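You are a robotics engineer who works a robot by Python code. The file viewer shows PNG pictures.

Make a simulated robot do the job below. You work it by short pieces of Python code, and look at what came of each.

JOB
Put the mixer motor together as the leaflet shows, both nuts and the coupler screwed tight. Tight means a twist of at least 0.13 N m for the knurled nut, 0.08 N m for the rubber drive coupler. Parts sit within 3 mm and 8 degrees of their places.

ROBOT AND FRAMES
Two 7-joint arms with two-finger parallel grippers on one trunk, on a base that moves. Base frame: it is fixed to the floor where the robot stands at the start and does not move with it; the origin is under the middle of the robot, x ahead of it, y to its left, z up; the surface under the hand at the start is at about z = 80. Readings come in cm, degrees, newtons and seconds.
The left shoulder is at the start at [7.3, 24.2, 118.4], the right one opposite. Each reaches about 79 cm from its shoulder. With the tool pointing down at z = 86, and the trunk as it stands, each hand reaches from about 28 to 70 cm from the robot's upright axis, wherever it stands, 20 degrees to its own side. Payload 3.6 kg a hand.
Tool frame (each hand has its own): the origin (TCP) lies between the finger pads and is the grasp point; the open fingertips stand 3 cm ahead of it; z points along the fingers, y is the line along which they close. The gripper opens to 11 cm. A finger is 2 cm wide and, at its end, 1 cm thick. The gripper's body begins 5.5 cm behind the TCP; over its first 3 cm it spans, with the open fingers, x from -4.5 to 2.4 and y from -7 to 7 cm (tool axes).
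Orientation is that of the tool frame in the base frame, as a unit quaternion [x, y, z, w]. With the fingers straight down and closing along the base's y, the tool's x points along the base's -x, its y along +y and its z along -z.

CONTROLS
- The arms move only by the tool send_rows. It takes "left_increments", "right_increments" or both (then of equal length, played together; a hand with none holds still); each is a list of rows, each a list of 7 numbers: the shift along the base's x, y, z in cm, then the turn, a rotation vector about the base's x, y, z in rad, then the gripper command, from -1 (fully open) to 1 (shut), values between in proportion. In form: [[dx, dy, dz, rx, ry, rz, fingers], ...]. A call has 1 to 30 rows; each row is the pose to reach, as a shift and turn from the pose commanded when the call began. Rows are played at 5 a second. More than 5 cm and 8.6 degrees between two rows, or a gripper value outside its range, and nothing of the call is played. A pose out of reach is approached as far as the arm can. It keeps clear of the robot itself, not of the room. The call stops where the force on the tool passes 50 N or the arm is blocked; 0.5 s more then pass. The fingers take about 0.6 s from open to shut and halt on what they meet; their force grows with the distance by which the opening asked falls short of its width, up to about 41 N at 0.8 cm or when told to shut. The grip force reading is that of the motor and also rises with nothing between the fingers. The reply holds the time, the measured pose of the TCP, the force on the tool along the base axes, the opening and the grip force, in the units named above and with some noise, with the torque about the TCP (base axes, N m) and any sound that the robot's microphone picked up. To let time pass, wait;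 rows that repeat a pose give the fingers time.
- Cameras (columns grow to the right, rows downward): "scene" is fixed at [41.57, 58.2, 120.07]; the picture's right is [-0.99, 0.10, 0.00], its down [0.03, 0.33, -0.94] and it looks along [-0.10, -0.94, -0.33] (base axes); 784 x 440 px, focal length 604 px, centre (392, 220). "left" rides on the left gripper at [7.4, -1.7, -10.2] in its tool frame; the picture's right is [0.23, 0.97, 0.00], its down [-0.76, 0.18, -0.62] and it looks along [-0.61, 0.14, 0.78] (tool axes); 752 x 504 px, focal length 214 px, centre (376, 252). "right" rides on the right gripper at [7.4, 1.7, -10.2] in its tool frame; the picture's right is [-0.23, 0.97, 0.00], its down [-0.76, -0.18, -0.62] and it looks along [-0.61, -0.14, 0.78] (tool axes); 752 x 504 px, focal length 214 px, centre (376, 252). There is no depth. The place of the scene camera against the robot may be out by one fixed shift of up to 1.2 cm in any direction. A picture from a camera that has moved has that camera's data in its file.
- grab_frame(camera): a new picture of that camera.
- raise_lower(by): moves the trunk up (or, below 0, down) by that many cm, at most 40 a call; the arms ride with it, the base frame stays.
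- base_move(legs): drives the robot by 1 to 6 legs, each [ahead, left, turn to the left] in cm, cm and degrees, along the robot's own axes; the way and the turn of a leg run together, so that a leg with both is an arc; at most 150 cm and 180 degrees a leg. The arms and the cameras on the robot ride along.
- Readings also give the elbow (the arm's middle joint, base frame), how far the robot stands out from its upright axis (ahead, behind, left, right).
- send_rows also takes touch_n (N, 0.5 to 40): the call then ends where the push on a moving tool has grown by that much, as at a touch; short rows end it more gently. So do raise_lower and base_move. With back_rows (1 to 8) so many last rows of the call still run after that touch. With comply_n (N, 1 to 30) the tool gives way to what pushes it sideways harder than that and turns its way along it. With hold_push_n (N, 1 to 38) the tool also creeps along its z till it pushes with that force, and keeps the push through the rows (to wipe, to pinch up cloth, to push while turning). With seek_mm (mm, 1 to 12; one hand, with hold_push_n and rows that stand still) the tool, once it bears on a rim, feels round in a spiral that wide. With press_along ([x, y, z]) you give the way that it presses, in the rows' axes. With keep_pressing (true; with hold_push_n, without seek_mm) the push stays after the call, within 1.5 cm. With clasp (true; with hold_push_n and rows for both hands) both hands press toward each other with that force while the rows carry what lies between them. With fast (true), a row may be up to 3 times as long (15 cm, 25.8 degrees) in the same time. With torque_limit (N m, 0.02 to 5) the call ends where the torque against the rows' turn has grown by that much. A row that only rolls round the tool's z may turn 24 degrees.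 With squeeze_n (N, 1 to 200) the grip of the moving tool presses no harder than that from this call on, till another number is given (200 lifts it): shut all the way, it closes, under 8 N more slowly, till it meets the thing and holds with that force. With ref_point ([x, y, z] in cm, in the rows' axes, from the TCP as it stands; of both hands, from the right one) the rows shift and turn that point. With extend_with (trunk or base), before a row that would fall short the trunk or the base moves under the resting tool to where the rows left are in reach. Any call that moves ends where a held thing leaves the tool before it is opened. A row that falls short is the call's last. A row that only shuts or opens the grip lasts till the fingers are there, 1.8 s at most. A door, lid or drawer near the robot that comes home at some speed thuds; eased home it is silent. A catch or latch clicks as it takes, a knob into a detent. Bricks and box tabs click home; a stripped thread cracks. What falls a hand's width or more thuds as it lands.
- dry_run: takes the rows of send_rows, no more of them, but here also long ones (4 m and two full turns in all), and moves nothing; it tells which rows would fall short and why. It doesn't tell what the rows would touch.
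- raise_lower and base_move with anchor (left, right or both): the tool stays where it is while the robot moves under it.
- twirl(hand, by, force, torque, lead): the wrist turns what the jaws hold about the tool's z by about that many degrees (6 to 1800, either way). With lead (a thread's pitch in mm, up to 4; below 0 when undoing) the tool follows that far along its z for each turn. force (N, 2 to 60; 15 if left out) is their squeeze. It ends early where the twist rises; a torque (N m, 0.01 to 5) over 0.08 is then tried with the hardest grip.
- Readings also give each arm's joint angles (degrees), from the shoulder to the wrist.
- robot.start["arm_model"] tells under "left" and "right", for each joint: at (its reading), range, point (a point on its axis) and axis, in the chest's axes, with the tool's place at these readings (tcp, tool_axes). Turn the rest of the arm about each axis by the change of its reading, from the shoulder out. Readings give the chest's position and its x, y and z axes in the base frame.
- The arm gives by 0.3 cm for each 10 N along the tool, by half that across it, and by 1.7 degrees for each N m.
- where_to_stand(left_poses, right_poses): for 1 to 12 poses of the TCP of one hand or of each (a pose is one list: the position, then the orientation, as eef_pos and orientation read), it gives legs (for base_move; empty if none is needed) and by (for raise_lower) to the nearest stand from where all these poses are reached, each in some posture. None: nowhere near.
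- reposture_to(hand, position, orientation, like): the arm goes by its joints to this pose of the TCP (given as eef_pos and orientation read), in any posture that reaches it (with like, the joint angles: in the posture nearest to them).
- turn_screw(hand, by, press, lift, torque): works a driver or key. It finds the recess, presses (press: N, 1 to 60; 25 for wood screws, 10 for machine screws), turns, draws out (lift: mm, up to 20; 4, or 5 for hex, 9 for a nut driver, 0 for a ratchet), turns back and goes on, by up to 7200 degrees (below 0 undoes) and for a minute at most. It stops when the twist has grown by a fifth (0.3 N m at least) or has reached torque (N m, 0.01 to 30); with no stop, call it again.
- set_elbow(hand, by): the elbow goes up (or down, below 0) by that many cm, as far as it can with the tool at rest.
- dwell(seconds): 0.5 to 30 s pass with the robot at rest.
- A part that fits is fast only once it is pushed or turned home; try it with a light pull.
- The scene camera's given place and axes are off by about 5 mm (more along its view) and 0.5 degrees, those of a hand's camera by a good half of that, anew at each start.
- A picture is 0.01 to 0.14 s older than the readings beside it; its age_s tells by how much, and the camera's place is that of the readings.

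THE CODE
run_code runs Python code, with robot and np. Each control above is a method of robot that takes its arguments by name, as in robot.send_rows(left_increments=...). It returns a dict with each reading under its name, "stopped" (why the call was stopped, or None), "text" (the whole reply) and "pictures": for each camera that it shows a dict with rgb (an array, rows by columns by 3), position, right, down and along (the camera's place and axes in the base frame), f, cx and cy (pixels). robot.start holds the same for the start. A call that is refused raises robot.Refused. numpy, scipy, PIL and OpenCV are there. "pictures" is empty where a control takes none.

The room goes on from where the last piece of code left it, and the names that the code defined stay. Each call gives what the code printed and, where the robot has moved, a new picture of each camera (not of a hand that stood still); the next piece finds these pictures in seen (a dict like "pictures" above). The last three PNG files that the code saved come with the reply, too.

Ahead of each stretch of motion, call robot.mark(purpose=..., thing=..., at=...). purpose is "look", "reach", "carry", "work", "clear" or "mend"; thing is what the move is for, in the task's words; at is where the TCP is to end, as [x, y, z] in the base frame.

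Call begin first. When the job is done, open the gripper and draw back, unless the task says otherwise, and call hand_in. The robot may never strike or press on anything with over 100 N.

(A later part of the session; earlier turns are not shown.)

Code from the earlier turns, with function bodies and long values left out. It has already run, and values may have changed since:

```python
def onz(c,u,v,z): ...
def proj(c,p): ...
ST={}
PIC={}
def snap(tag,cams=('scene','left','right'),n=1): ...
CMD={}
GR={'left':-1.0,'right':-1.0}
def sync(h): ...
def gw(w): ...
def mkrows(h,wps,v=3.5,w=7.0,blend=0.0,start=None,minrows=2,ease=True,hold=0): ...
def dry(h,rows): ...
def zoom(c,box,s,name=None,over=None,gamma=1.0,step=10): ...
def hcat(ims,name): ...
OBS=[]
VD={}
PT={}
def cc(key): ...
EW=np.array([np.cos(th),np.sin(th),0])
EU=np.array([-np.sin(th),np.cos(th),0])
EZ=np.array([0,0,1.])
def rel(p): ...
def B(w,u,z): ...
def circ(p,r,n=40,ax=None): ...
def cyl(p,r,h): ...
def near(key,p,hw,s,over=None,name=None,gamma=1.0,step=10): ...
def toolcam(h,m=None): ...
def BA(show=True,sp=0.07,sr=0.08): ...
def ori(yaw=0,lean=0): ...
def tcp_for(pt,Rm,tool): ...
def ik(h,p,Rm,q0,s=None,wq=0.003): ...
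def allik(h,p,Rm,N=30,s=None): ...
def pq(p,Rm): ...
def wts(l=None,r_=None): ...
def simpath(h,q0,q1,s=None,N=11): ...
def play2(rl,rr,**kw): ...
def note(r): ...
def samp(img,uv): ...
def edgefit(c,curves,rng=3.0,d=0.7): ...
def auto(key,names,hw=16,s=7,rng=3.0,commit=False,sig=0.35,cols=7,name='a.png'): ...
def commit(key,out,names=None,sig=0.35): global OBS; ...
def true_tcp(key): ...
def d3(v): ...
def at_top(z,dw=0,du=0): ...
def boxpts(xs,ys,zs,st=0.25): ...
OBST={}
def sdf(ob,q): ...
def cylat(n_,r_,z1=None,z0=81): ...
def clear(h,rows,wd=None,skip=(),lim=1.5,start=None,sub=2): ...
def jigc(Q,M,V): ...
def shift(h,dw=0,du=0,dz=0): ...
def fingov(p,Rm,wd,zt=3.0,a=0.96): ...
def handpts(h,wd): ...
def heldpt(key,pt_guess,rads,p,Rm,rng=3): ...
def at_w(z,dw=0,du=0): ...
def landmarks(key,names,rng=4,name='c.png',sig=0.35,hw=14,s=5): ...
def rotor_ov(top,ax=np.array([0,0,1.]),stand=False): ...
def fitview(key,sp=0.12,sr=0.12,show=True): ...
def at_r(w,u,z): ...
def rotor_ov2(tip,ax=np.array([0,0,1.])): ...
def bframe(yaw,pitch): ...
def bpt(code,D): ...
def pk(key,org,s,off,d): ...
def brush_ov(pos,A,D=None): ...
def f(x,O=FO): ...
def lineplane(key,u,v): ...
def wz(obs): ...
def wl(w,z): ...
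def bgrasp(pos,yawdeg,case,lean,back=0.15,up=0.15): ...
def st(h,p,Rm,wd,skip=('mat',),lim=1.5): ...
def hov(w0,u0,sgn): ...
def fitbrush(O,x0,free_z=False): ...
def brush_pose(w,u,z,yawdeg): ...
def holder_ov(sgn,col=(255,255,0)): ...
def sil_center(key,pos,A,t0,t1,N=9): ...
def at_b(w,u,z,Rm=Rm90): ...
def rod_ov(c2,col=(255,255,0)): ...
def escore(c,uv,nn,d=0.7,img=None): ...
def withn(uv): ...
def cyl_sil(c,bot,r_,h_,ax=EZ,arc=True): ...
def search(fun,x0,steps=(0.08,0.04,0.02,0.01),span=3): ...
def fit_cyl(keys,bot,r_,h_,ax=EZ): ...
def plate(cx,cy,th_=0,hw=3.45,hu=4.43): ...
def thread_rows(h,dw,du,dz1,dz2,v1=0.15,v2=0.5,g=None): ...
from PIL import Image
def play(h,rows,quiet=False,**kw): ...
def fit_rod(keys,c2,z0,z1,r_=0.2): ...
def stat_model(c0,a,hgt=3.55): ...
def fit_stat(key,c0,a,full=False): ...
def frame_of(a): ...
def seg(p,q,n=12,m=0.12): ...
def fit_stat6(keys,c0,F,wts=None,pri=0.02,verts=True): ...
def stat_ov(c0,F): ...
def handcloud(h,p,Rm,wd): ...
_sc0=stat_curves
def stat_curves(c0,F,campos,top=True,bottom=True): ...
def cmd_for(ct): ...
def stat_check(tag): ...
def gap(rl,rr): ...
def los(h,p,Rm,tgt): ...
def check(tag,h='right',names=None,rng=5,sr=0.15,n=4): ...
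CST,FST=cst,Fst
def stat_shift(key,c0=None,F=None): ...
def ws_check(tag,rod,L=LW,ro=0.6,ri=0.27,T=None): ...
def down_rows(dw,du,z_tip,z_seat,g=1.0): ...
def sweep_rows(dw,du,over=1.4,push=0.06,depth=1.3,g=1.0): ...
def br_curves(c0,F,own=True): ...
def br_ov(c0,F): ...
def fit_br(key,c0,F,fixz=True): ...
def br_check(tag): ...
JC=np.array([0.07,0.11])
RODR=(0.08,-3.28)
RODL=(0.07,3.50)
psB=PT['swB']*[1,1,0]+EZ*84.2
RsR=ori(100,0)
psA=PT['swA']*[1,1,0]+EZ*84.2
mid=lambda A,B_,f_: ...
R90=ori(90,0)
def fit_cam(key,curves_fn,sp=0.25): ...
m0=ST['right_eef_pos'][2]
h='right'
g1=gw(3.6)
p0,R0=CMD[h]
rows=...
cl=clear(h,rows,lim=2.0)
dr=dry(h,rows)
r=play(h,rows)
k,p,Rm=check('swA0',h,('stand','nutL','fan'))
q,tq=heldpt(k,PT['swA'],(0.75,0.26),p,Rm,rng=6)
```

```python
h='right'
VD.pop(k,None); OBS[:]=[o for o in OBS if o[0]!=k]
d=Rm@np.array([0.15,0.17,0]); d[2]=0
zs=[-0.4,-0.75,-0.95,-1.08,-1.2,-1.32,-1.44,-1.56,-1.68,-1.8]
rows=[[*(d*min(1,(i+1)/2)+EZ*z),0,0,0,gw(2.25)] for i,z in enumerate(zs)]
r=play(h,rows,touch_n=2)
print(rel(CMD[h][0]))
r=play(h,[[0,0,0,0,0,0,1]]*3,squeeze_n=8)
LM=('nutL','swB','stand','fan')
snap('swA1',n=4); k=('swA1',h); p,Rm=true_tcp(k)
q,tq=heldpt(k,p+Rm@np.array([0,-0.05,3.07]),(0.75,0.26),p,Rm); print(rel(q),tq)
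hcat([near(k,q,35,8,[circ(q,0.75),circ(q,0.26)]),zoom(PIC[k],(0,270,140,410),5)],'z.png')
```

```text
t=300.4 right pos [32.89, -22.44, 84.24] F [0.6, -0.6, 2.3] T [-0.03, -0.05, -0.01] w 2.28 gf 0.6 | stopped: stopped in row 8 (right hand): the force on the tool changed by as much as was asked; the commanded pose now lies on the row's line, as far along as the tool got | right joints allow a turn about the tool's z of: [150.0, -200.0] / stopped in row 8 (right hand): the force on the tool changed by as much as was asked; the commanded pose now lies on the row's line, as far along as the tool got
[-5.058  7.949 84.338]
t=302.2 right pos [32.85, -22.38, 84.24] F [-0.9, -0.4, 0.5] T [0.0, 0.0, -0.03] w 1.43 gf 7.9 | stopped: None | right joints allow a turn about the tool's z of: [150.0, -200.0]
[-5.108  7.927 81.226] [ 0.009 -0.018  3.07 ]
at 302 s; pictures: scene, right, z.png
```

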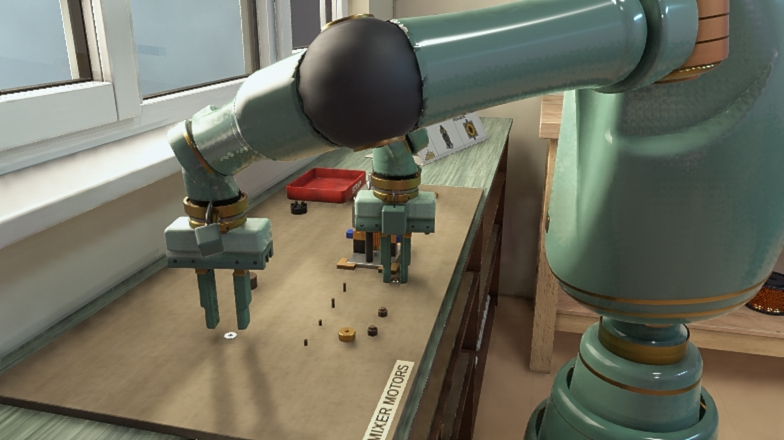

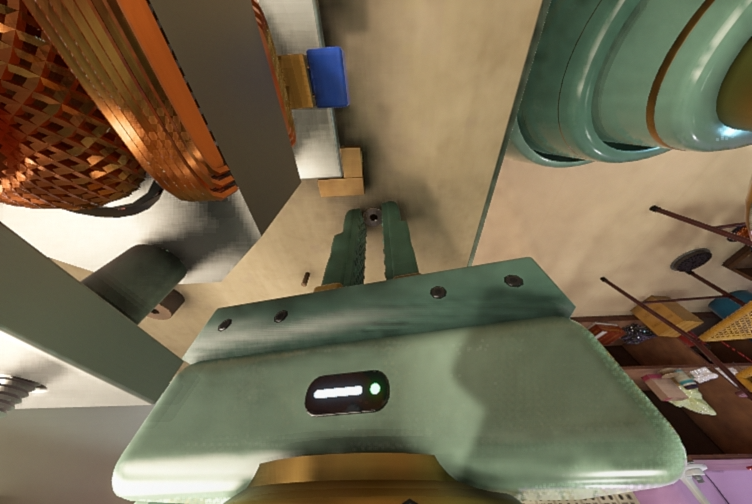

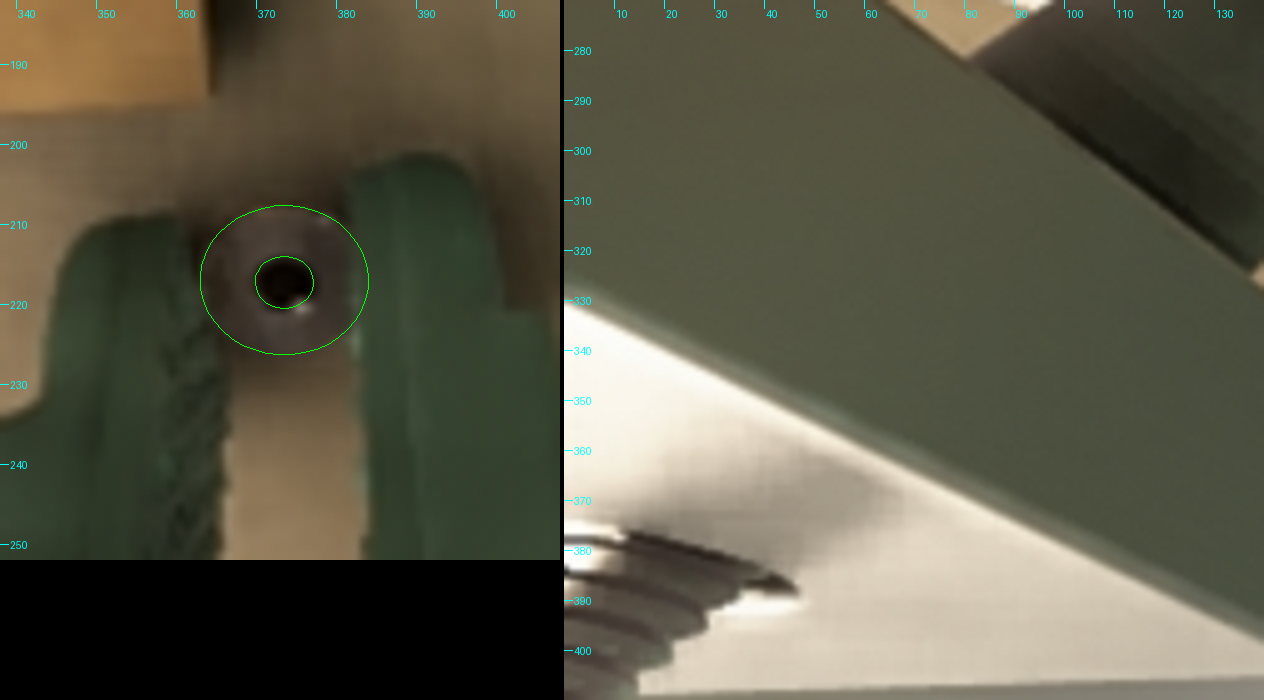

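```python
h='right'
swT=np.array([0.0,-0.04,3.07])
tgt=tcp_for(B(*RODR,94.62+0.4+0.15),R90,swT)-(-0.03*EW-0.15*EU-0.05*EZ)
p0,R0=CMD[h]; w_,u_,z_=rel(tgt)
rows=mkrows(h,[(p0+EZ*9+EU*0.1,R0,1),(B(-5.2,7.2,100.6),R0,1),(B(-1.2,-2.6,101.2),R90,1),(tgt+EZ*1.2,R90,1),(tgt,R90,1)],v=2.4,blend=0.6,hold=3)
cl=clear(h,rows,wd=1.45); print(len(rows),cl); dr=dry(h,rows); print(dr); assert 'every row' in dr and all(c_[0]>0.5 or c_[1][0]=='mat' for c_ in cl)
robot.mark(purpose='carry',thing='first steel washer onto the right tie rod',at=tcp_for(B(*RODR,93.41),R90,swT).tolist())
r=play(h,rows)
CB=B(-0.02,0.14,93.26); FB=frame_of(EU)
def top_check(tag,rod,T,rads,Lh=0.15):
    snap(tag,n=4); k=(tag,h)
    p,Rm=fit_cam(k,lambda cp:br_curves(CB,FB)[2:]+[circ(CB+EZ*1.79,1.05)]+[cv for cv in _sc0(CST,FST,cp)[3:]])
    print('tcp',rel(p).round(2),'bias',d3(p-CMD[h][0]))
    q,tq=heldpt(k,p+Rm@T,rads,p,Rm); print('held top',rel(q).round(3),tq.round(3),'to go',(np.array(rod)-rel(q)[:2]).round(3))
    ov=[circ(q,r_) for r_ in rads]+[(circ(q-EZ*Lh,rads[0]),(0,255,255))]+br_ov(CB,FB)[2:4]+[(circ(B(*c_,94.62),0.17),(255,255,0)) for c_ in(RODL,RODR)]+[(circ(B(*c_,93.26),0.25),(255,255,0)) for c_ in(RODL,RODR)]+stat_ov(CST,FST)[:1]
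    hcat([near(k,q-EZ*1,(45,55),6,ov),near(k,q-EZ*0.8,(18,22),15,None,gamma=0.8,step=5),near((tag,'scene'),q-EZ*1,(20,25),12,ov)],'z.png')
    return k,p,Rm,q
k,p,Rm,q=top_check('swA2',RODR,swT,(0.75,0.26))
```

```text
18 [(0.13, ('mat', 'tip'), 0.0), (0.6, ('shaft', 'tip'), 11.5), (0.66, ('rodR', 'tip'), 15.0), (1.16, ('bossP', 'tip'), 18.0), (1.37, ('plate', 'tip'), 0.0), (1.49, ('bridge', 'body'), 0.0)]
every row is in reach
t=304.6 right pos [32.55, -24.27, 100.39] F [-0.3, 0.1, 0.1] T [0.01, -0.04, -0.01] w 0.00 gf 0.0 | stopped: stopped in row 10 (right hand): the held thing left the tool; the commanded pose is now the measured one | right joints allow a turn about the tool's z of: [190.0, -240.0] / heard: thud / stopped in row 10 (right hand): the held thing left the tool; the commanded pose is now the measured one
camera shift [-0.07 -0.17 -0.11]
tcp [ -4.78   5.92 100.38] bias [-0.07 -0.17 -0.11]
held top [-4.683  5.711 97.314] [ 0.226 -0.058  3.07 ] to go [ 4.763 -8.991]
at 305 s; pictures: scene, right, z.png
```

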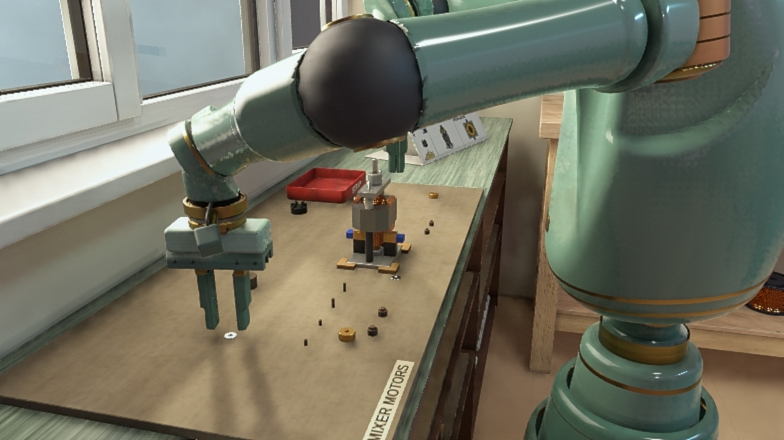

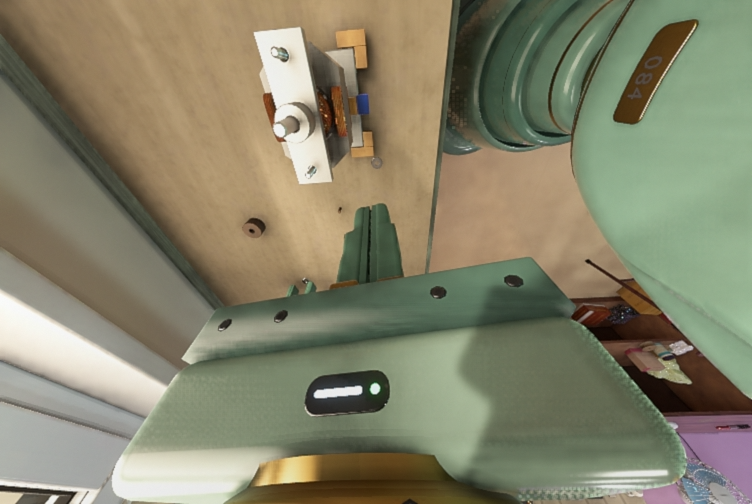

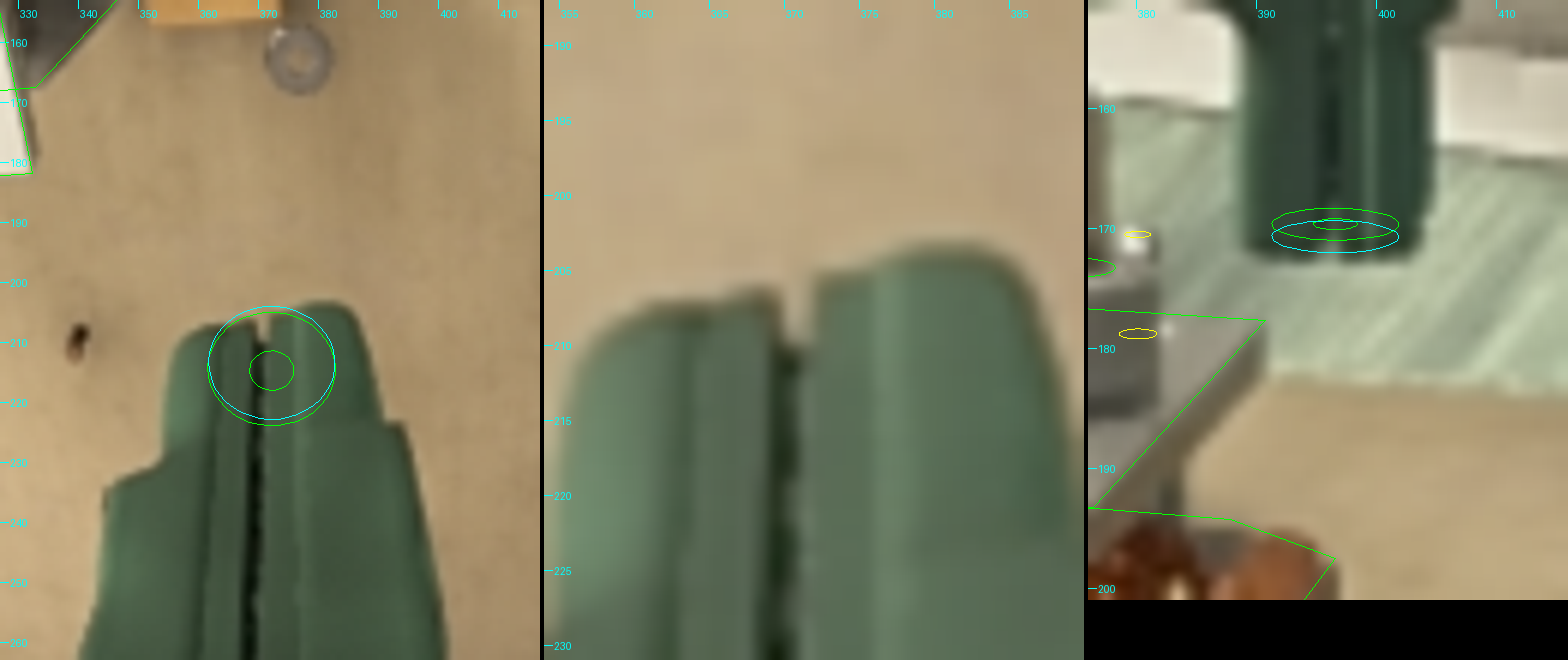

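```python
k=('swA2','right'); VD.pop(k,None)
p,Rm=fit_cam(k,lambda cp:br_curves(CB,FB)[2:]+[circ(CB+EZ*1.79,1.05),circ(PT['stand'],1.35),circ(PT['stand'],0.45)]+[cv for cv in _sc0(CST,FST,cp)[3:]])
c=cc(k); g=onz(c,376.6,162.8,81.15); sh=edgefit(c,[circ(g,0.75),circ(g,0.26)],2); wa=onz(c,*(proj(c,g)+sh),81.15); print(rel(wa))
cs=cc(('swA2','scene')); print(rel(onz(cs,396.3,277,81.15)))
for z in(81.0,81.5,81.6): print(z,[rel(onz(c,*uv,z)).round(2) for uv in[(373.3,156.3),(351.5,157.5),(372.5,132.5)]])
ov=[circ(wa,0.75),circ(wa,0.26)]+br_ov(CB,FB)[2:4]+stat_ov(CST,FST)[:1]
hcat([near(k,wa,(40,40),9,ov),near(('swA2','scene'),wa,(25,25),14,ov),near(('swA2','left'),wa,(40,40),9,ov) if proj(cc(('swA2','left')),wa)[0]>0 else Image.new('RGB',(10,10))],'z.png')
near(k,CB,(90,100),4,ov,'z2.png')
```

```text
camera shift [-0.06 -0.17 -0.15]
[-5.104  6.915 81.15 ]
[-4.994  6.779 81.15 ]
81.0 [array([-4.63,  6.01, 81.  ]), array([-1.76,  5.95, 81.  ]), array([-4.75,  3.25, 81.  ])]
81.5 [array([-4.64,  5.88, 81.5 ]), array([-1.82,  5.82, 81.5 ]), array([-4.76,  3.17, 81.5 ])]
81.6 [array([-4.64,  5.86, 81.6 ]), array([-1.83,  5.8 , 81.6 ]), array([-4.76,  3.16, 81.6 ])]
at 305 s; pictures: z2.png
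```

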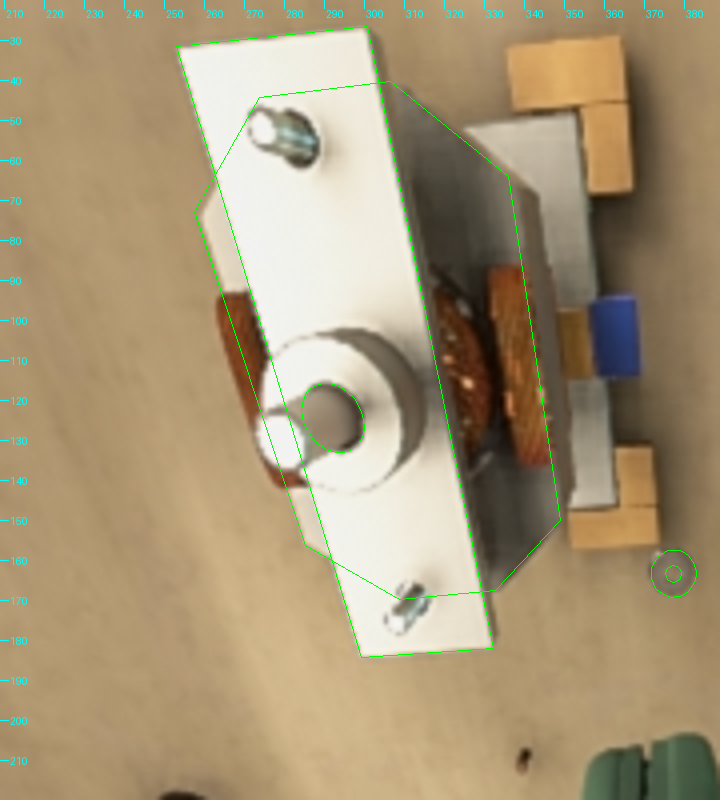

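```python
h='right'
PT['swA']=B(-5.07,6.87,81.15)
del OBST['plate']
OBST['plate']=('box',(-3.5,-4.5,81),(3.55,4.6,81.78))
for sw_ in(-1,1):
    for su in(-1,1):
        a=np.array([sw_*1.8,su*4.6]);b=np.array([sw_*4.68,su*5.8+0.05]); OBST['blk%d%d'%(sw_,su)]=('box',(*np.minimum(a,b),81),(*np.maximum(a,b),81.6))
        a=np.array([sw_*3.55,su*3.1]);b=np.array([sw_*4.72,su*4.7]); OBST['blj%d%d'%(sw_,su)]=('box',(*np.minimum(a,b),81),(*np.maximum(a,b),81.6))
RsR=ori(108,0); psA=tcp_for(PT['swA'],RsR,[0.15,-0.05,3.05])
bias=-0.05*EW-0.12*EU-0.1*EZ
rows=mkrows(h,[(psA+EZ*12+EU*0.5-bias,RsR,gw(2.3)),(psA+EZ*6+EU*0.4-bias,RsR,gw(2.3)),(psA+EZ*1.4+EU*0.1-bias,RsR,gw(2.3))],v=2.2,blend=0.6,hold=3)
cl=clear(h,rows,lim=2.0); print(len(rows),cl); dr=dry(h,rows); print(dr)
print(clear(h,mkrows(h,[(psA,RsR,gw(1.5))],start=(psA+EZ*0.01,RsR)),wd=1.5,start=(psA+EZ*0.01,RsR),lim=1.5))
assert 'every row' in dr and cl[0][0]>0.6
robot.mark(purpose='mend',thing='steel washer, which fell: pick it up again',at=psA.tolist())
r=play(h,rows)
snap('swA3',n=4); k=('swA3',h); p,Rm=true_tcp(k)
q,tq=heldpt(k,PT['swA'],(0.75,0.26),p,Rm,rng=6); print(rel(q),tq,rel(p))
near(k,q,45,8,[circ(q,0.75),circ(q,0.26)],'z.png')
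```

```text
12 [(1.08, ('bossP', 'cam'), 12.0), (1.13, ('blk-11', 'tip'), 12.0), (1.17, ('bridge', 'body'), 9.0), (1.3, ('statorP', 'body'), 9.0), (1.5, ('mat', 'tip'), 9.0), (1.73, ('shaft', 'cam'), 7.0), (1.84, ('blj-11', 'tip'), 12.0)]
every row is in reach
[(0.0, ('mat', 'tip'), 2.0), (0.33, ('blk-11', 'tip'), 0.0), (0.54, ('bridge', 'cam'), 3.0), (0.92, ('statorP', 'body'), 0.0), (0.98, ('bridge', 'body'), 0.0), (1.17, ('bossP', 'cam'), 0.0), (1.31, ('blj-11', 'tip'), 3.0)]
t=307.1 right pos [32.68, -23.19, 85.61] F [0.0, 0.6, -0.1] T [0.02, 0.03, 0.01] w 2.28 gf 0.0 | stopped: None | right joints allow a turn about the tool's z of: [180.0, -200.0]
[-5.116  7.083 81.15 ] [ 0.049 -0.081  4.572] [-5.196  7.124 85.722]
at 307 s; pictures: scene, right, z.png
```

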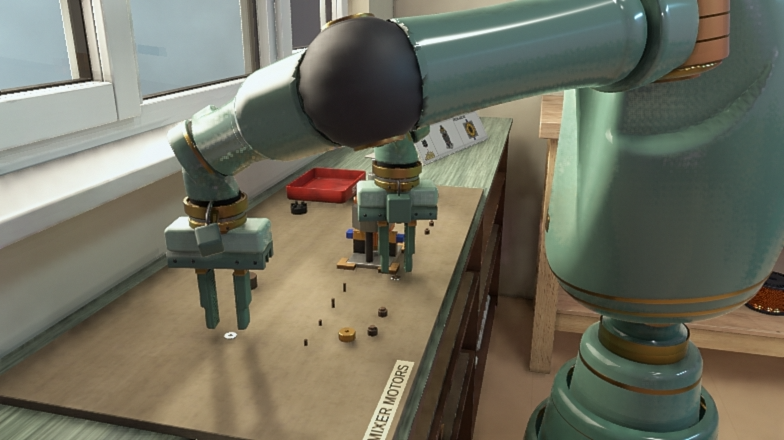

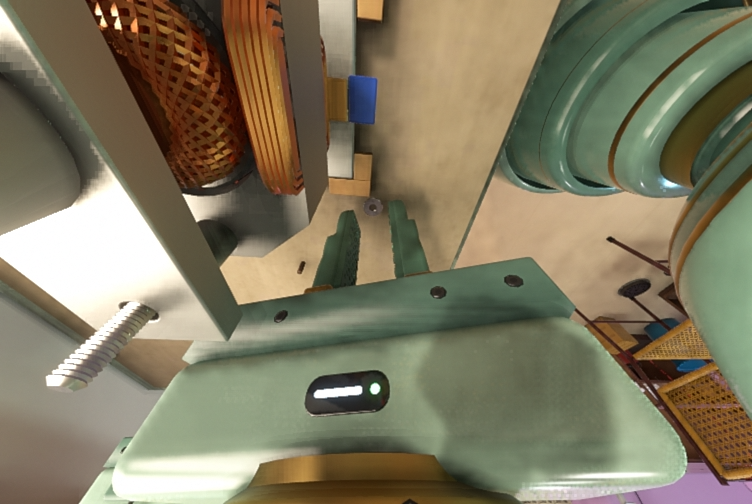

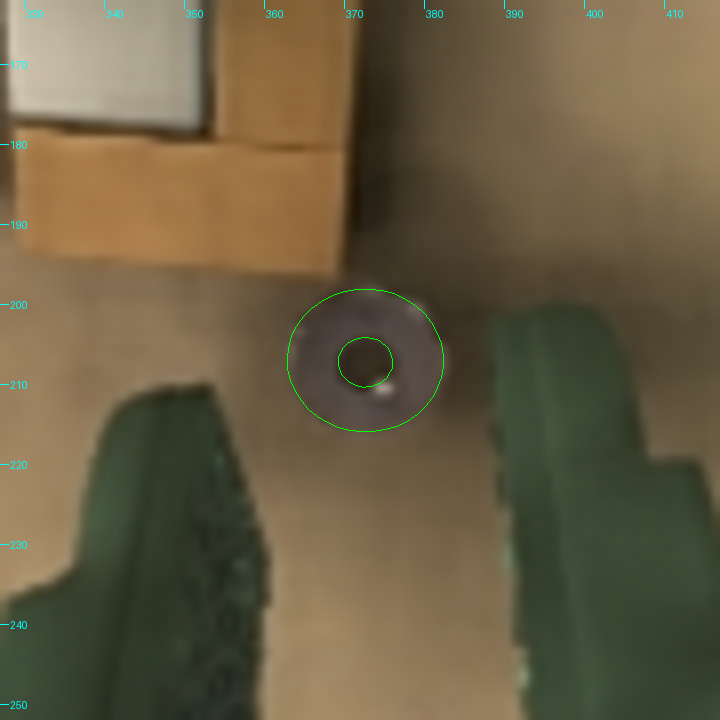

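```python
h='right'
d=Rm@np.array([-0.03,-0.03,0]); d[2]=0
zs=[-0.4,-0.75,-0.95,-1.08,-1.2,-1.32,-1.44,-1.56,-1.68,-1.8]
rows=[[*(d*min(1,(i+1)/2)+EZ*z),0,0,0,GR[h]] for i,z in enumerate(zs)]
r=play(h,rows,touch_n=2)
print(rel(CMD[h][0]))
assert r['right_eef_pos'][2]<84.36
r=play(h,[[0,0,-0.1,0,0,0,GR[h]],[0,0,-0.12,0,0,0,1],[0,0,-0.12,0,0,0,1],[0,0,-0.12,0,0,0,1]],squeeze_n=9)
print(r.get('right_mean force'))
snap('swA4',n=4); k=('swA4',h); p,Rm=true_tcp(k)
q,tq=heldpt(k,p+Rm@np.array([0.1,-0.05,3.07]),(0.75,0.26),p,Rm); print(rel(q),tq)
hcat([near(k,q,25,12,[circ(q,0.75),circ(q,0.26)]),near(('swA1','right'),true_tcp(('swA1','right'))[0]-EZ*3.07,25,12),zoom(PIC['swA3',h],(40,290,170,400),5.5)],'z.png')
c=cc(('swA3',h)); print(proj(c,np.array([B(*RODL,z) for z in np.arange(93.26,94.7,0.08)])).round(0).tolist())
```

```text
t=309.3 right pos [32.66, -23.29, 84.19] F [-0.8, -0.1, 1.2] T [0.02, 0.04, 0.02] w 2.28 gf 0.2 | stopped: stopped in row 9 (right hand): the force on the tool changed by as much as was asked; the commanded pose now lies on the row's line, as far along as the tool got | right joints allow a turn about the tool's z of: [150.0, -190.0] / stopped in row 9 (right hand): the force on the tool changed by as much as was asked; the commanded pose now lies on the row's line, as far along as the tool got
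[-5.024  6.999 84.312]
t=310.8 right pos [32.69, -23.26, 84.19] F [1.0, -0.3, 3.6] T [0.05, -0.02, 0.01] w 1.38 gf 11.1 | stopped: None | right joints allow a turn about the tool's z of: [150.0, -190.0]
[0.72, 0.1, 3.97]
[-5.061  7.214 81.141] [ 0.028 -0.023  3.07 ]
[[131.0, 300.0], [127.0, 303.0], [123.0, 306.0], [120.0, 310.0], [116.0, 313.0], [112.0, 317.0], [108.0, 320.0], [103.0, 324.0], [99.0, 328.0], [95.0, 332.0], [90.0, 336.0], [85.0, 341.0], [80.0, 345.0], [75.0, 350.0], [69.0, 355.0], [64.0, 360.0], [58.0, 365.0], [52.0, 370.0]]
at 311 s; pictures: scene, right, z.png
```

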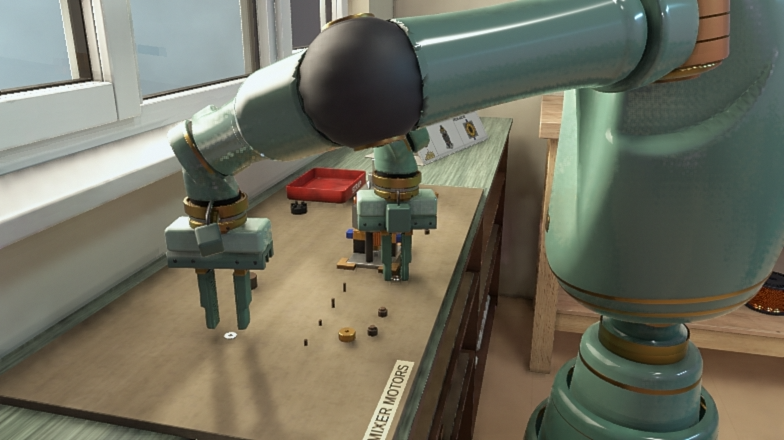

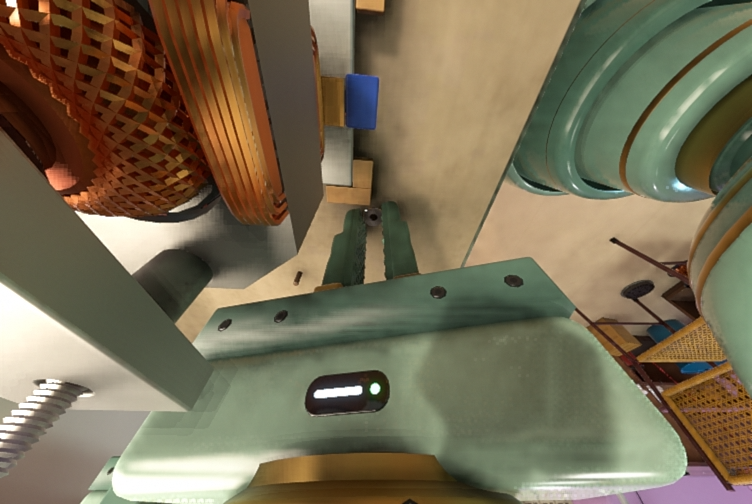

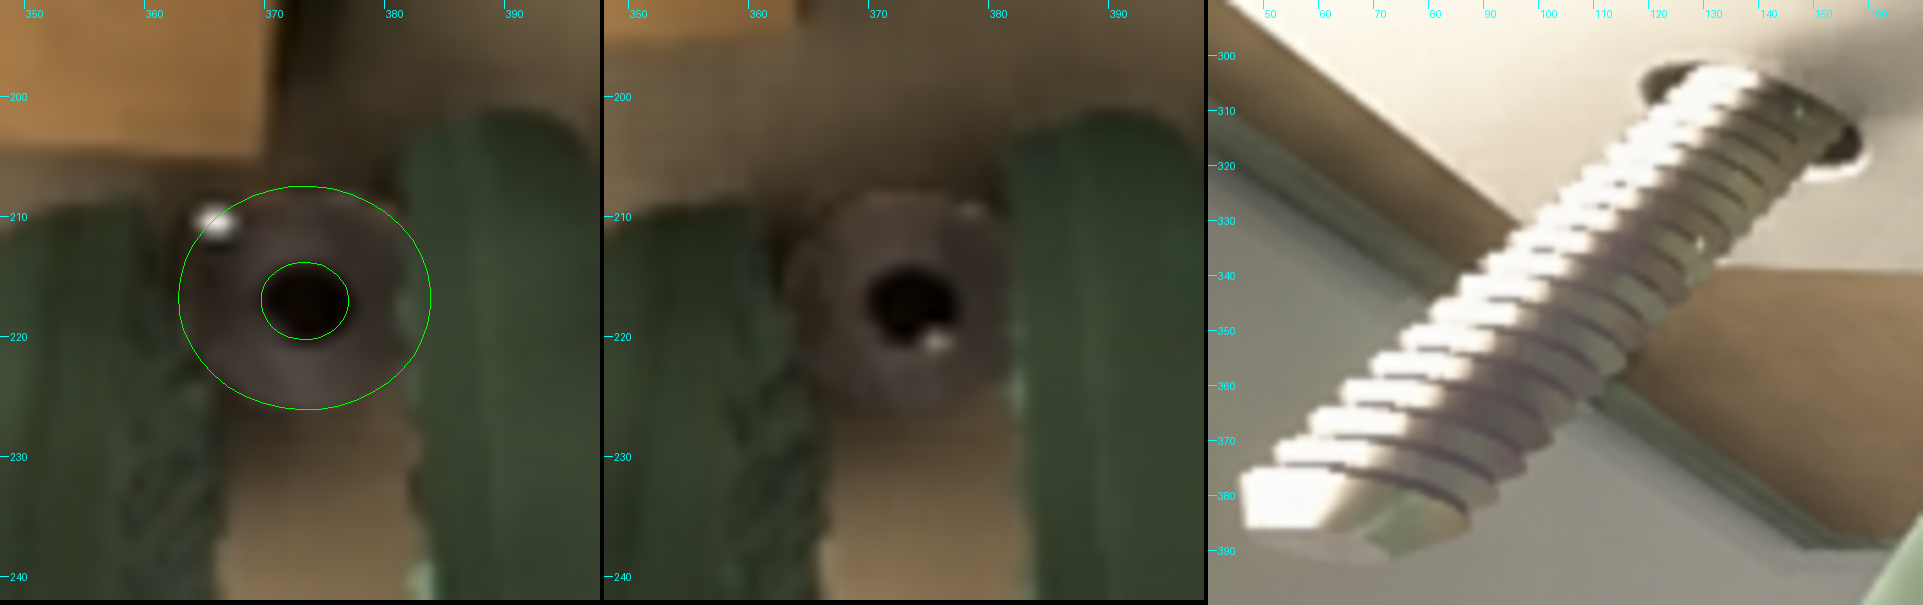

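```python
h='right'
swT=np.array([0.02,-0.04,3.05])
tgt=tcp_for(B(*RODR,94.62+0.4+0.15),R90,swT)-(-0.05*EW-0.17*EU-0.1*EZ)
p0,R0=CMD[h]; w_,u_,z_=rel(tgt)
rows=mkrows(h,[(p0+EZ*3+EU*0.15-EW*0.15,R0,1),(p0+EZ*8+EU*0.2-EW*0.8,R0,1),(B(-6,4.5,97),ori(102,0),1),(B(-4.2,-2.9,99.0),R90,1),(tgt+EZ*0.7,R90,1),(tgt,R90,1)],v=1.6,blend=0.8,hold=3)
cl=clear(h,rows,wd=1.45); print(len(rows),cl); dr=dry(h,rows); print(dr); assert 'every row' in dr and all(c_[0]>0.5 or c_[2]<1.5 for c_ in cl)
robot.mark(purpose='carry',thing='first steel washer onto the right tie rod',at=tcp_for(B(*RODR,93.41),R90,swT).tolist())
r=play(h,rows)
if not r['stopped']: k,p,Rm,q=top_check('swA5',RODR,swT,(0.75,0.26))
```

```text
22 [(-0.02, ('mat', 'tip'), 0.0), (0.31, ('blk-11', 'tip'), 0.0), (0.53, ('bridge', 'cam'), 0.0), (0.7, ('rodR', 'tip'), 22.0), (0.89, ('statorP', 'body'), 0.0), (0.95, ('bridge', 'body'), 0.0), (1.05, ('bossP', 'cam'), 0.0), (1.12, ('bossP', 'tip'), 22.0), (1.22, ('blj-11', 'tip'), 0.0)]
every row is in reach
t=315.3 right pos [34.16, -34.46, 98.27] F [0.3, 0.3, -0.5] T [0.0, -0.01, 0.0] w 1.38 gf 11.1 | stopped: None | right joints allow a turn about the tool's z of: [190.0, -230.0]
camera shift [ 0.05 -0.26  0.01]
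tcp [ 0.12 -3.19 98.2 ] bias [ 0.034 -0.104 -0.116]
held top [ 0.15  -3.227 95.154] [ 0.048 -0.019  3.05 ] to go [-0.07  -0.053]
at 315 s; pictures: scene, right, z.png
```

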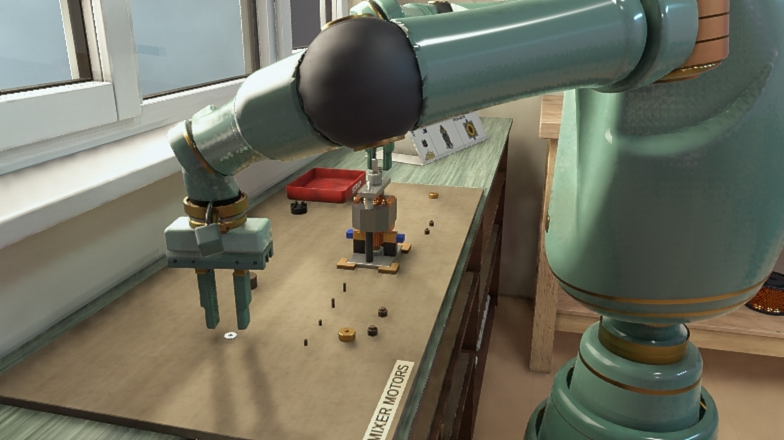

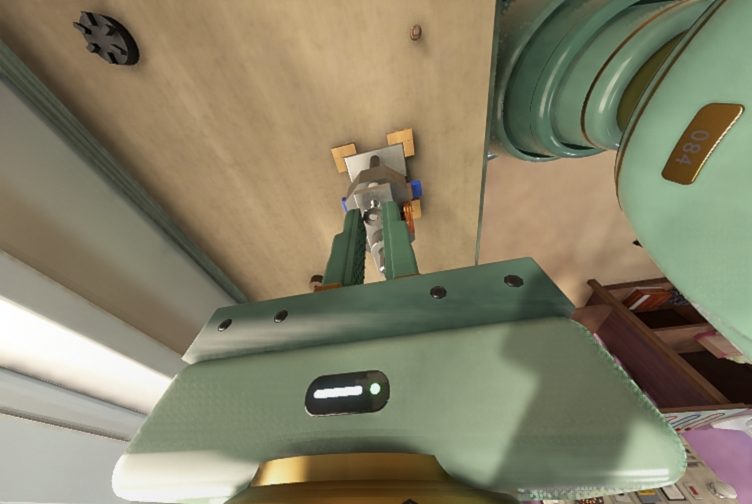

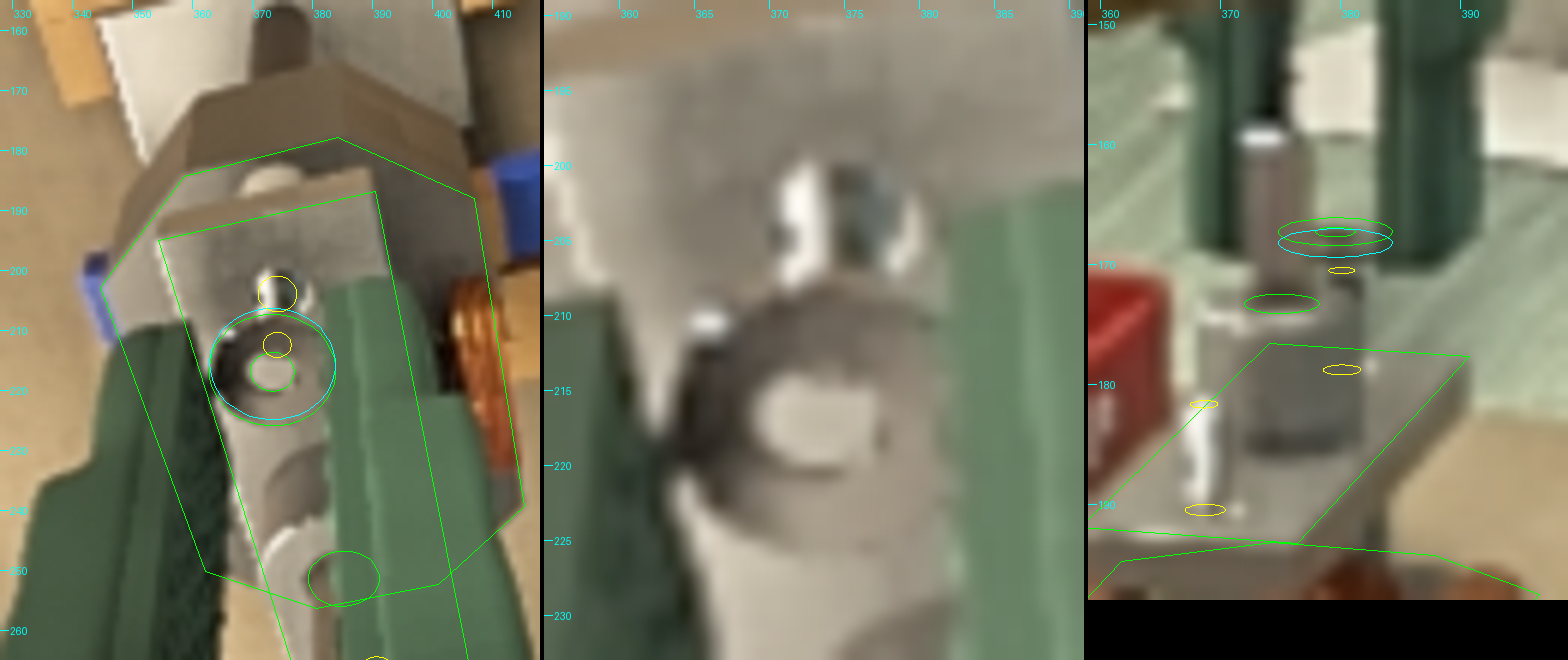

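```python
z_start=rel(CMD[h][0])[2]
zs=[0,0,-0.1,-0.22,-0.34,-0.46,-0.58,-0.7,-0.85]
rows=[[*(-0.07*EW-0.07*EU+z*EZ),0,0,0,1] for z in zs]
r=play(h,rows,touch_n=2)
print(rel(CMD[h][0]), rel(CMD[h][0])[2]-z_start)
k,p,Rm,q=top_check('swA6',RODR,swT,(0.75,0.26))
```

```text
t=317.6 right pos [34.03, -34.64, 97.39] F [-1.0, -1.0, -0.4] T [0.0, 0.03, 0.01] w 1.38 gf 11.3 | stopped: None | right joints allow a turn about the tool's z of: [190.0, -230.0]
[ 0.02 -3.16 97.47] -0.8499999999999943
camera shift [-0.03 -0.3   0.18]
tcp [-0.04 -3.33 97.59] bias [-0.064 -0.17   0.118]
held top [ 0.036 -3.373 94.538] [ 0.061 -0.074  3.05 ] to go [0.044 0.093]
at 318 s; pictures: scene, right, z.png
```

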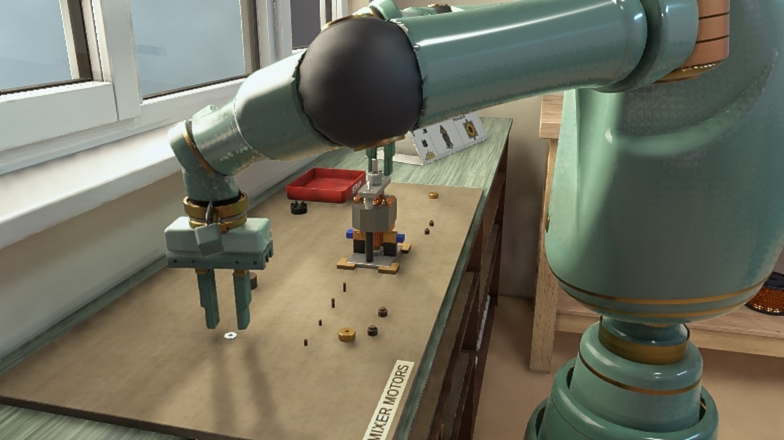

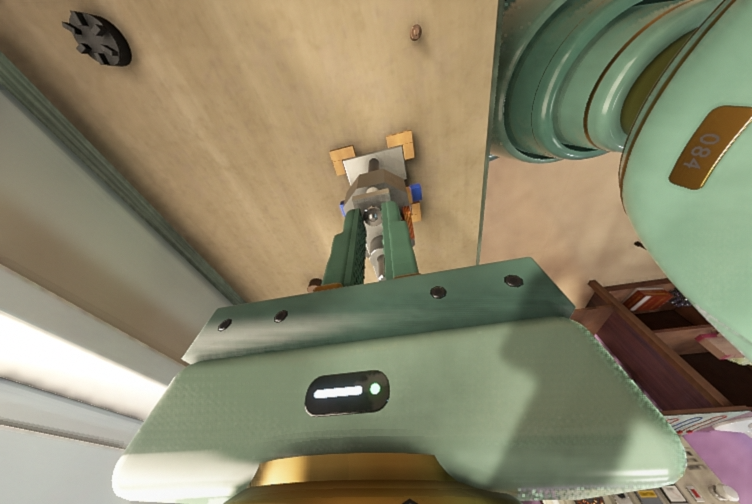

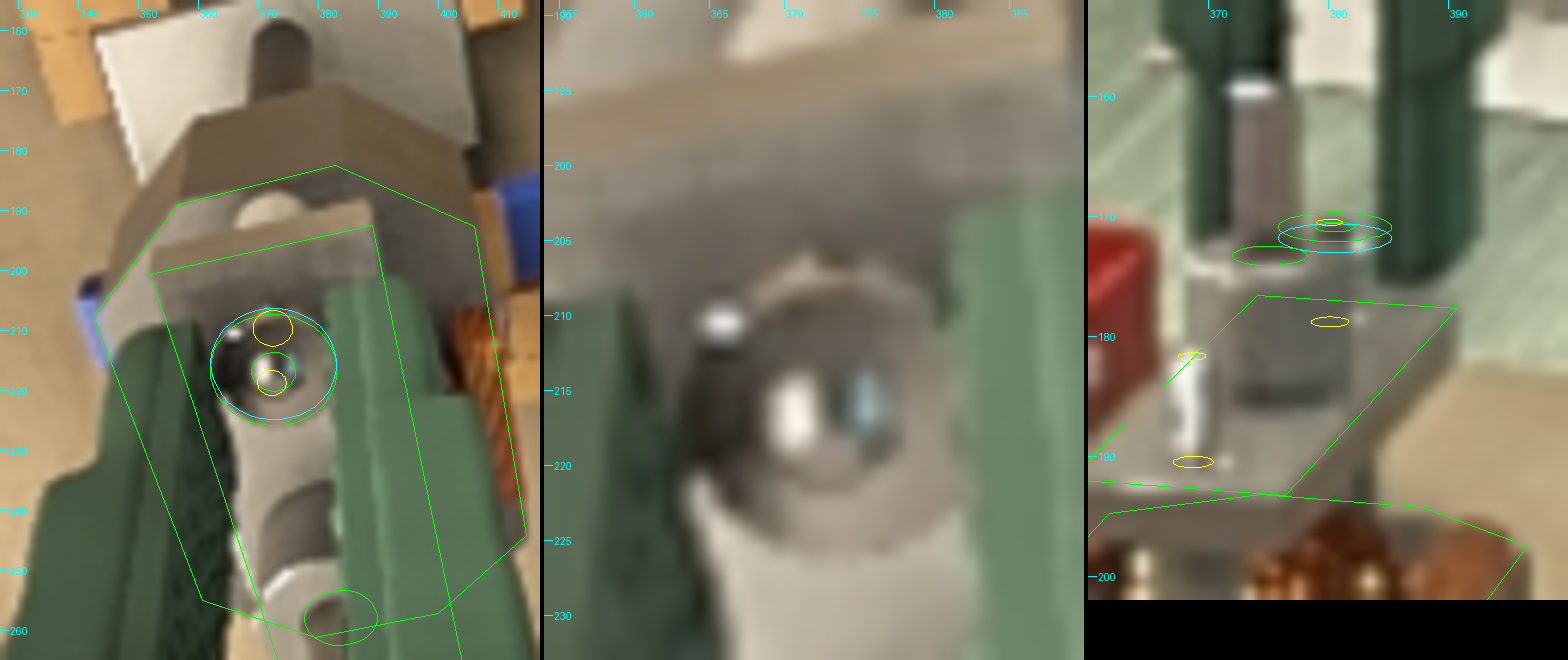

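```python
z_start=rel(CMD[h][0])[2]
zs=[-0.25,-0.5,-0.68,-0.82,-0.94,-1.06,-1.18,-1.3]
rows=[[*(0.02*EW+0.04*EU+z*EZ),0,0,0,1] for z in zs]
r=play(h,rows,touch_n=2.5)
print(rel(CMD[h][0]), rel(CMD[h][0])[2]-z_start)
assert rel(CMD[h][0])[2]-z_start<-0.6
g1=gw(2.2)
robot.mark(purpose='clear',thing='steel washer on the right tie rod',at=(CMD[h][0]+EZ*3).tolist())
r=play(h,[[0,0,0.03,0,0,0,g1]]*2)
snap('swA7',n=3)
p0,R0=CMD[h]
RN=ori(90,0); nT=np.array([0,-0.05,3.2-0.8])
pnR=tcp_for(PT['nutR'],RN,nT)
rows=mkrows(h,[(p0+EZ*2.6,R0,g1),(B(-1,-10,99),RN,gw(3.2)),(pnR+EZ*7,RN,gw(3.2)),(pnR+EZ*1.8,RN,gw(3.2))],v=2.8,blend=0.6,hold=3)
cl=clear(h,rows); print(len(rows),cl); dr=dry(h,rows); print(dr); assert 'every row' in dr
robot.mark(purpose='reach',thing='first knurled nut',at=pnR.tolist())
r=play(h,rows)
snap('nR0',n=4); k=('nR0',h); p,Rm=true_tcp(k)
q,tq=heldpt(k,PT['nutR'],(1.0,0.22),p,Rm,rng=6); print(rel(q),tq)
hcat([zoom(PIC['swA7',h],(345,185,400,245),9,gamma=0.8),zoom(PIC['nR0','scene'],(352,160,396,205),12,gamma=0.8),near(k,q,30,9,cyl(q,1.0,0.95)+[circ(q,0.22)])],'z.png')
```

```text
t=319.6 right pos [33.88, -34.45, 96.44] F [0.8, -0.8, 0.9] T [-0.01, -0.05, -0.01] w 1.38 gf 12.1 | stopped: stopped in row 7 (right hand): the force on the tool changed by as much as was asked; the commanded pose now lies on the row's line, as far along as the tool got | right joints allow a turn about the tool's z of: [190.0, -230.0] / stopped in row 7 (right hand): the force on the tool changed by as much as was asked; the commanded pose now lies on the row's line, as far along as the tool got
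[-0.024 -3.025 96.517] -0.9527463531997711
t=320.3 right pos [33.92, -34.45, 96.47] F [0.1, 0.5, 0.0] T [-0.01, 0.01, 0.0] w 2.18 gf 0.0 | stopped: None | right joints allow a turn about the tool's z of: [190.0, -230.0]
20 [(0.03, ('bridge', 'tip'), 0.0), (0.76, ('rodR', 'tip'), 0.5), (0.96, ('wsR', 'tip'), 0.0), (1.17, ('bossP', 'tip'), 1.0), (1.18, ('nutR', 'tip'), 20.0), (1.36, ('bossP', 'fing'), 0.0), (1.44, ('rodR', 'fing'), 0.0)]
every row is in reach
t=324.4 right pos [20.27, -63.53, 86.07] F [-0.2, 0.4, 0.4] T [0.01, 0.01, -0.01] w 3.20 gf 0.0 | stopped: None | right joints allow a turn about the tool's z of: [180.0, -150.0]
[ -3.348 -34.78   81.963] [-0.154  0.095  4.225]
at 324 s; pictures: scene, right, z.png
```

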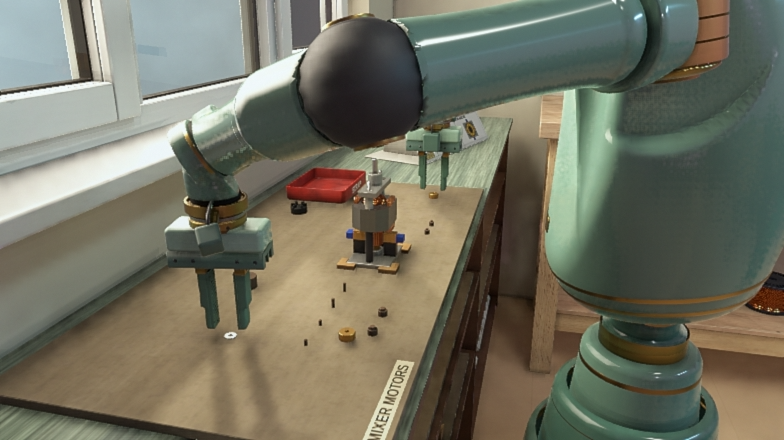

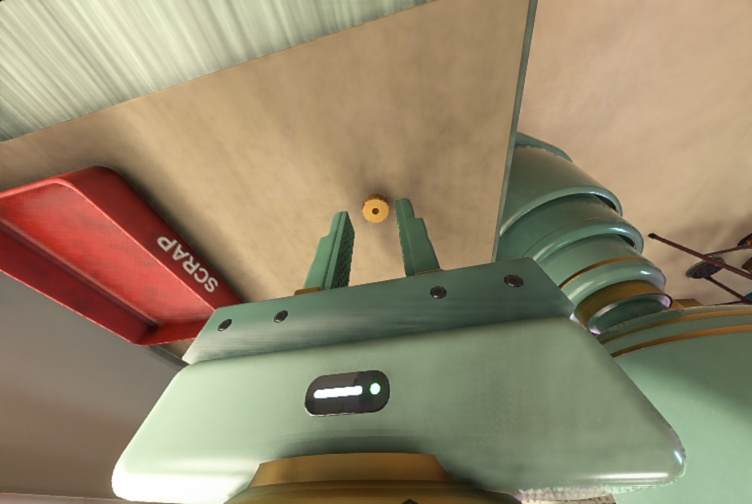

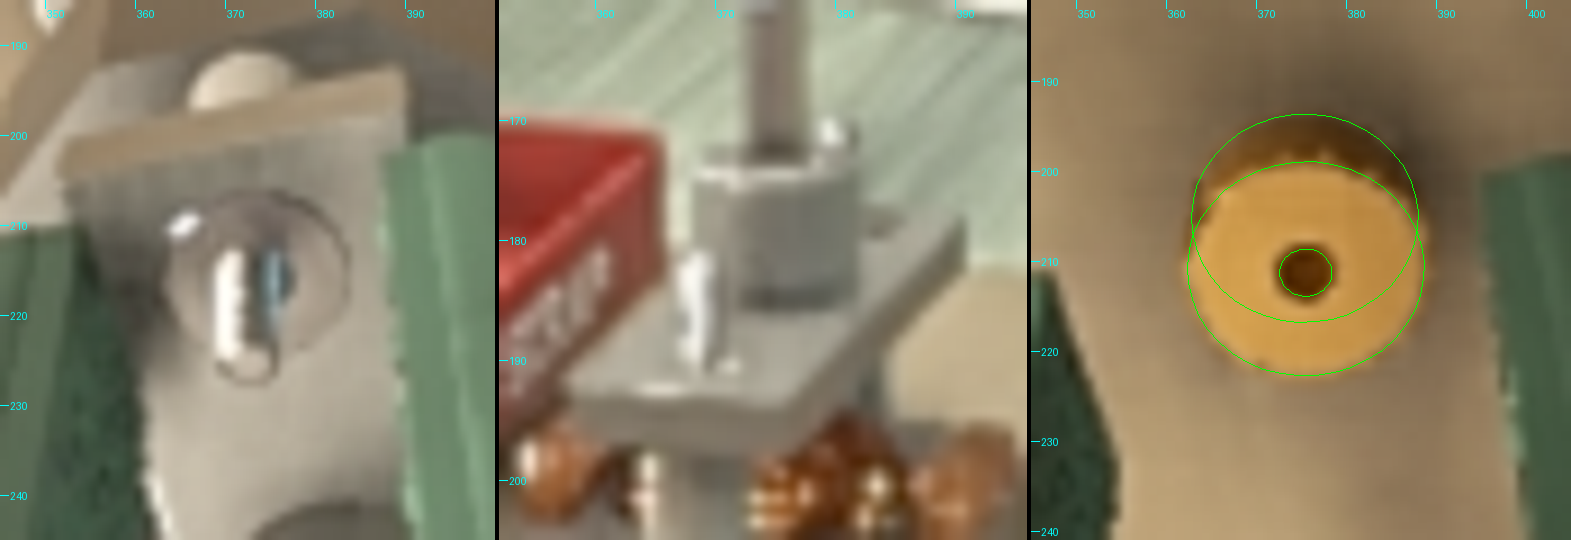

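```python
h='left'
snap('swB1',n=4,cams=('left',)); k=('swB1',h); p,Rm=true_tcp(k)
q,tq=heldpt(k,PT['swB'],(0.75,0.26),p,Rm,rng=5); print(rel(q),tq)
d=Rm@np.array([tq[0],tq[1]-0.01,0]); d[2]=0; assert np.linalg.norm(d)<0.35
robot.mark(purpose='reach',thing='second steel washer',at=psB.tolist())
zs=[-0.4,-0.75,-0.95,-1.08,-1.2,-1.32,-1.44,-1.56,-1.68,-1.8]
rows=[[*(d*min(1,(i+1)/2)+EZ*z),0,0,0,gw(2.25)] for i,z in enumerate(zs)]
r=play(h,rows,touch_n=2)
print(rel(CMD[h][0]))
assert r['left_eef_pos'][2]<84.4
r=play(h,[[0,0,-0.1,0,0,0,GR[h]],[0,0,-0.12,0,0,0,1],[0,0,-0.12,0,0,0,1],[0,0,-0.12,0,0,0,1]],squeeze_n=9)
print(r.get('left_mean force'))
snap('swB2',n=4); k=('swB2',h); p,Rm=true_tcp(k)
q,tq=heldpt(k,p+Rm@np.array([0.0,0.0,3.05]),(0.75,0.26),p,Rm); print(rel(q),tq)
near(k,q,25,12,[circ(q,0.75),circ(q,0.26)],'z.png')
```

```text
[10.742 28.277 81.15 ] [ 0.023 -0.12   4.453]
t=326.6 left pos [54.74, -8.43, 84.18] F [-0.8, 1.4, 1.3] T [0.04, -0.02, 0.01] w 2.31 gf 0.1 | stopped: stopped in row 9 (left hand): the force on the tool changed by as much as was asked; the commanded pose now lies on the row's line, as far along as the tool got | left joints allow a turn about the tool's z of: [160.0, -190.0] / stopped in row 9 (left hand): the force on the tool changed by as much as was asked; the commanded pose now lies on the row's line, as far along as the tool got
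[10.741 28.282 84.239]
t=328.1 left pos [54.69, -8.48, 84.17] F [1.4, -0.2, 1.3] T [-0.03, -0.04, -0.02] w 1.42 gf 10.6 | stopped: None | left joints allow a turn about the tool's z of: [160.0, -190.0]
[0.68, -0.22, 1.56]
[10.752 28.432 81.199] [0.106 0.005 3.05 ]
at 328 s; pictures: scene, left, z.png
```

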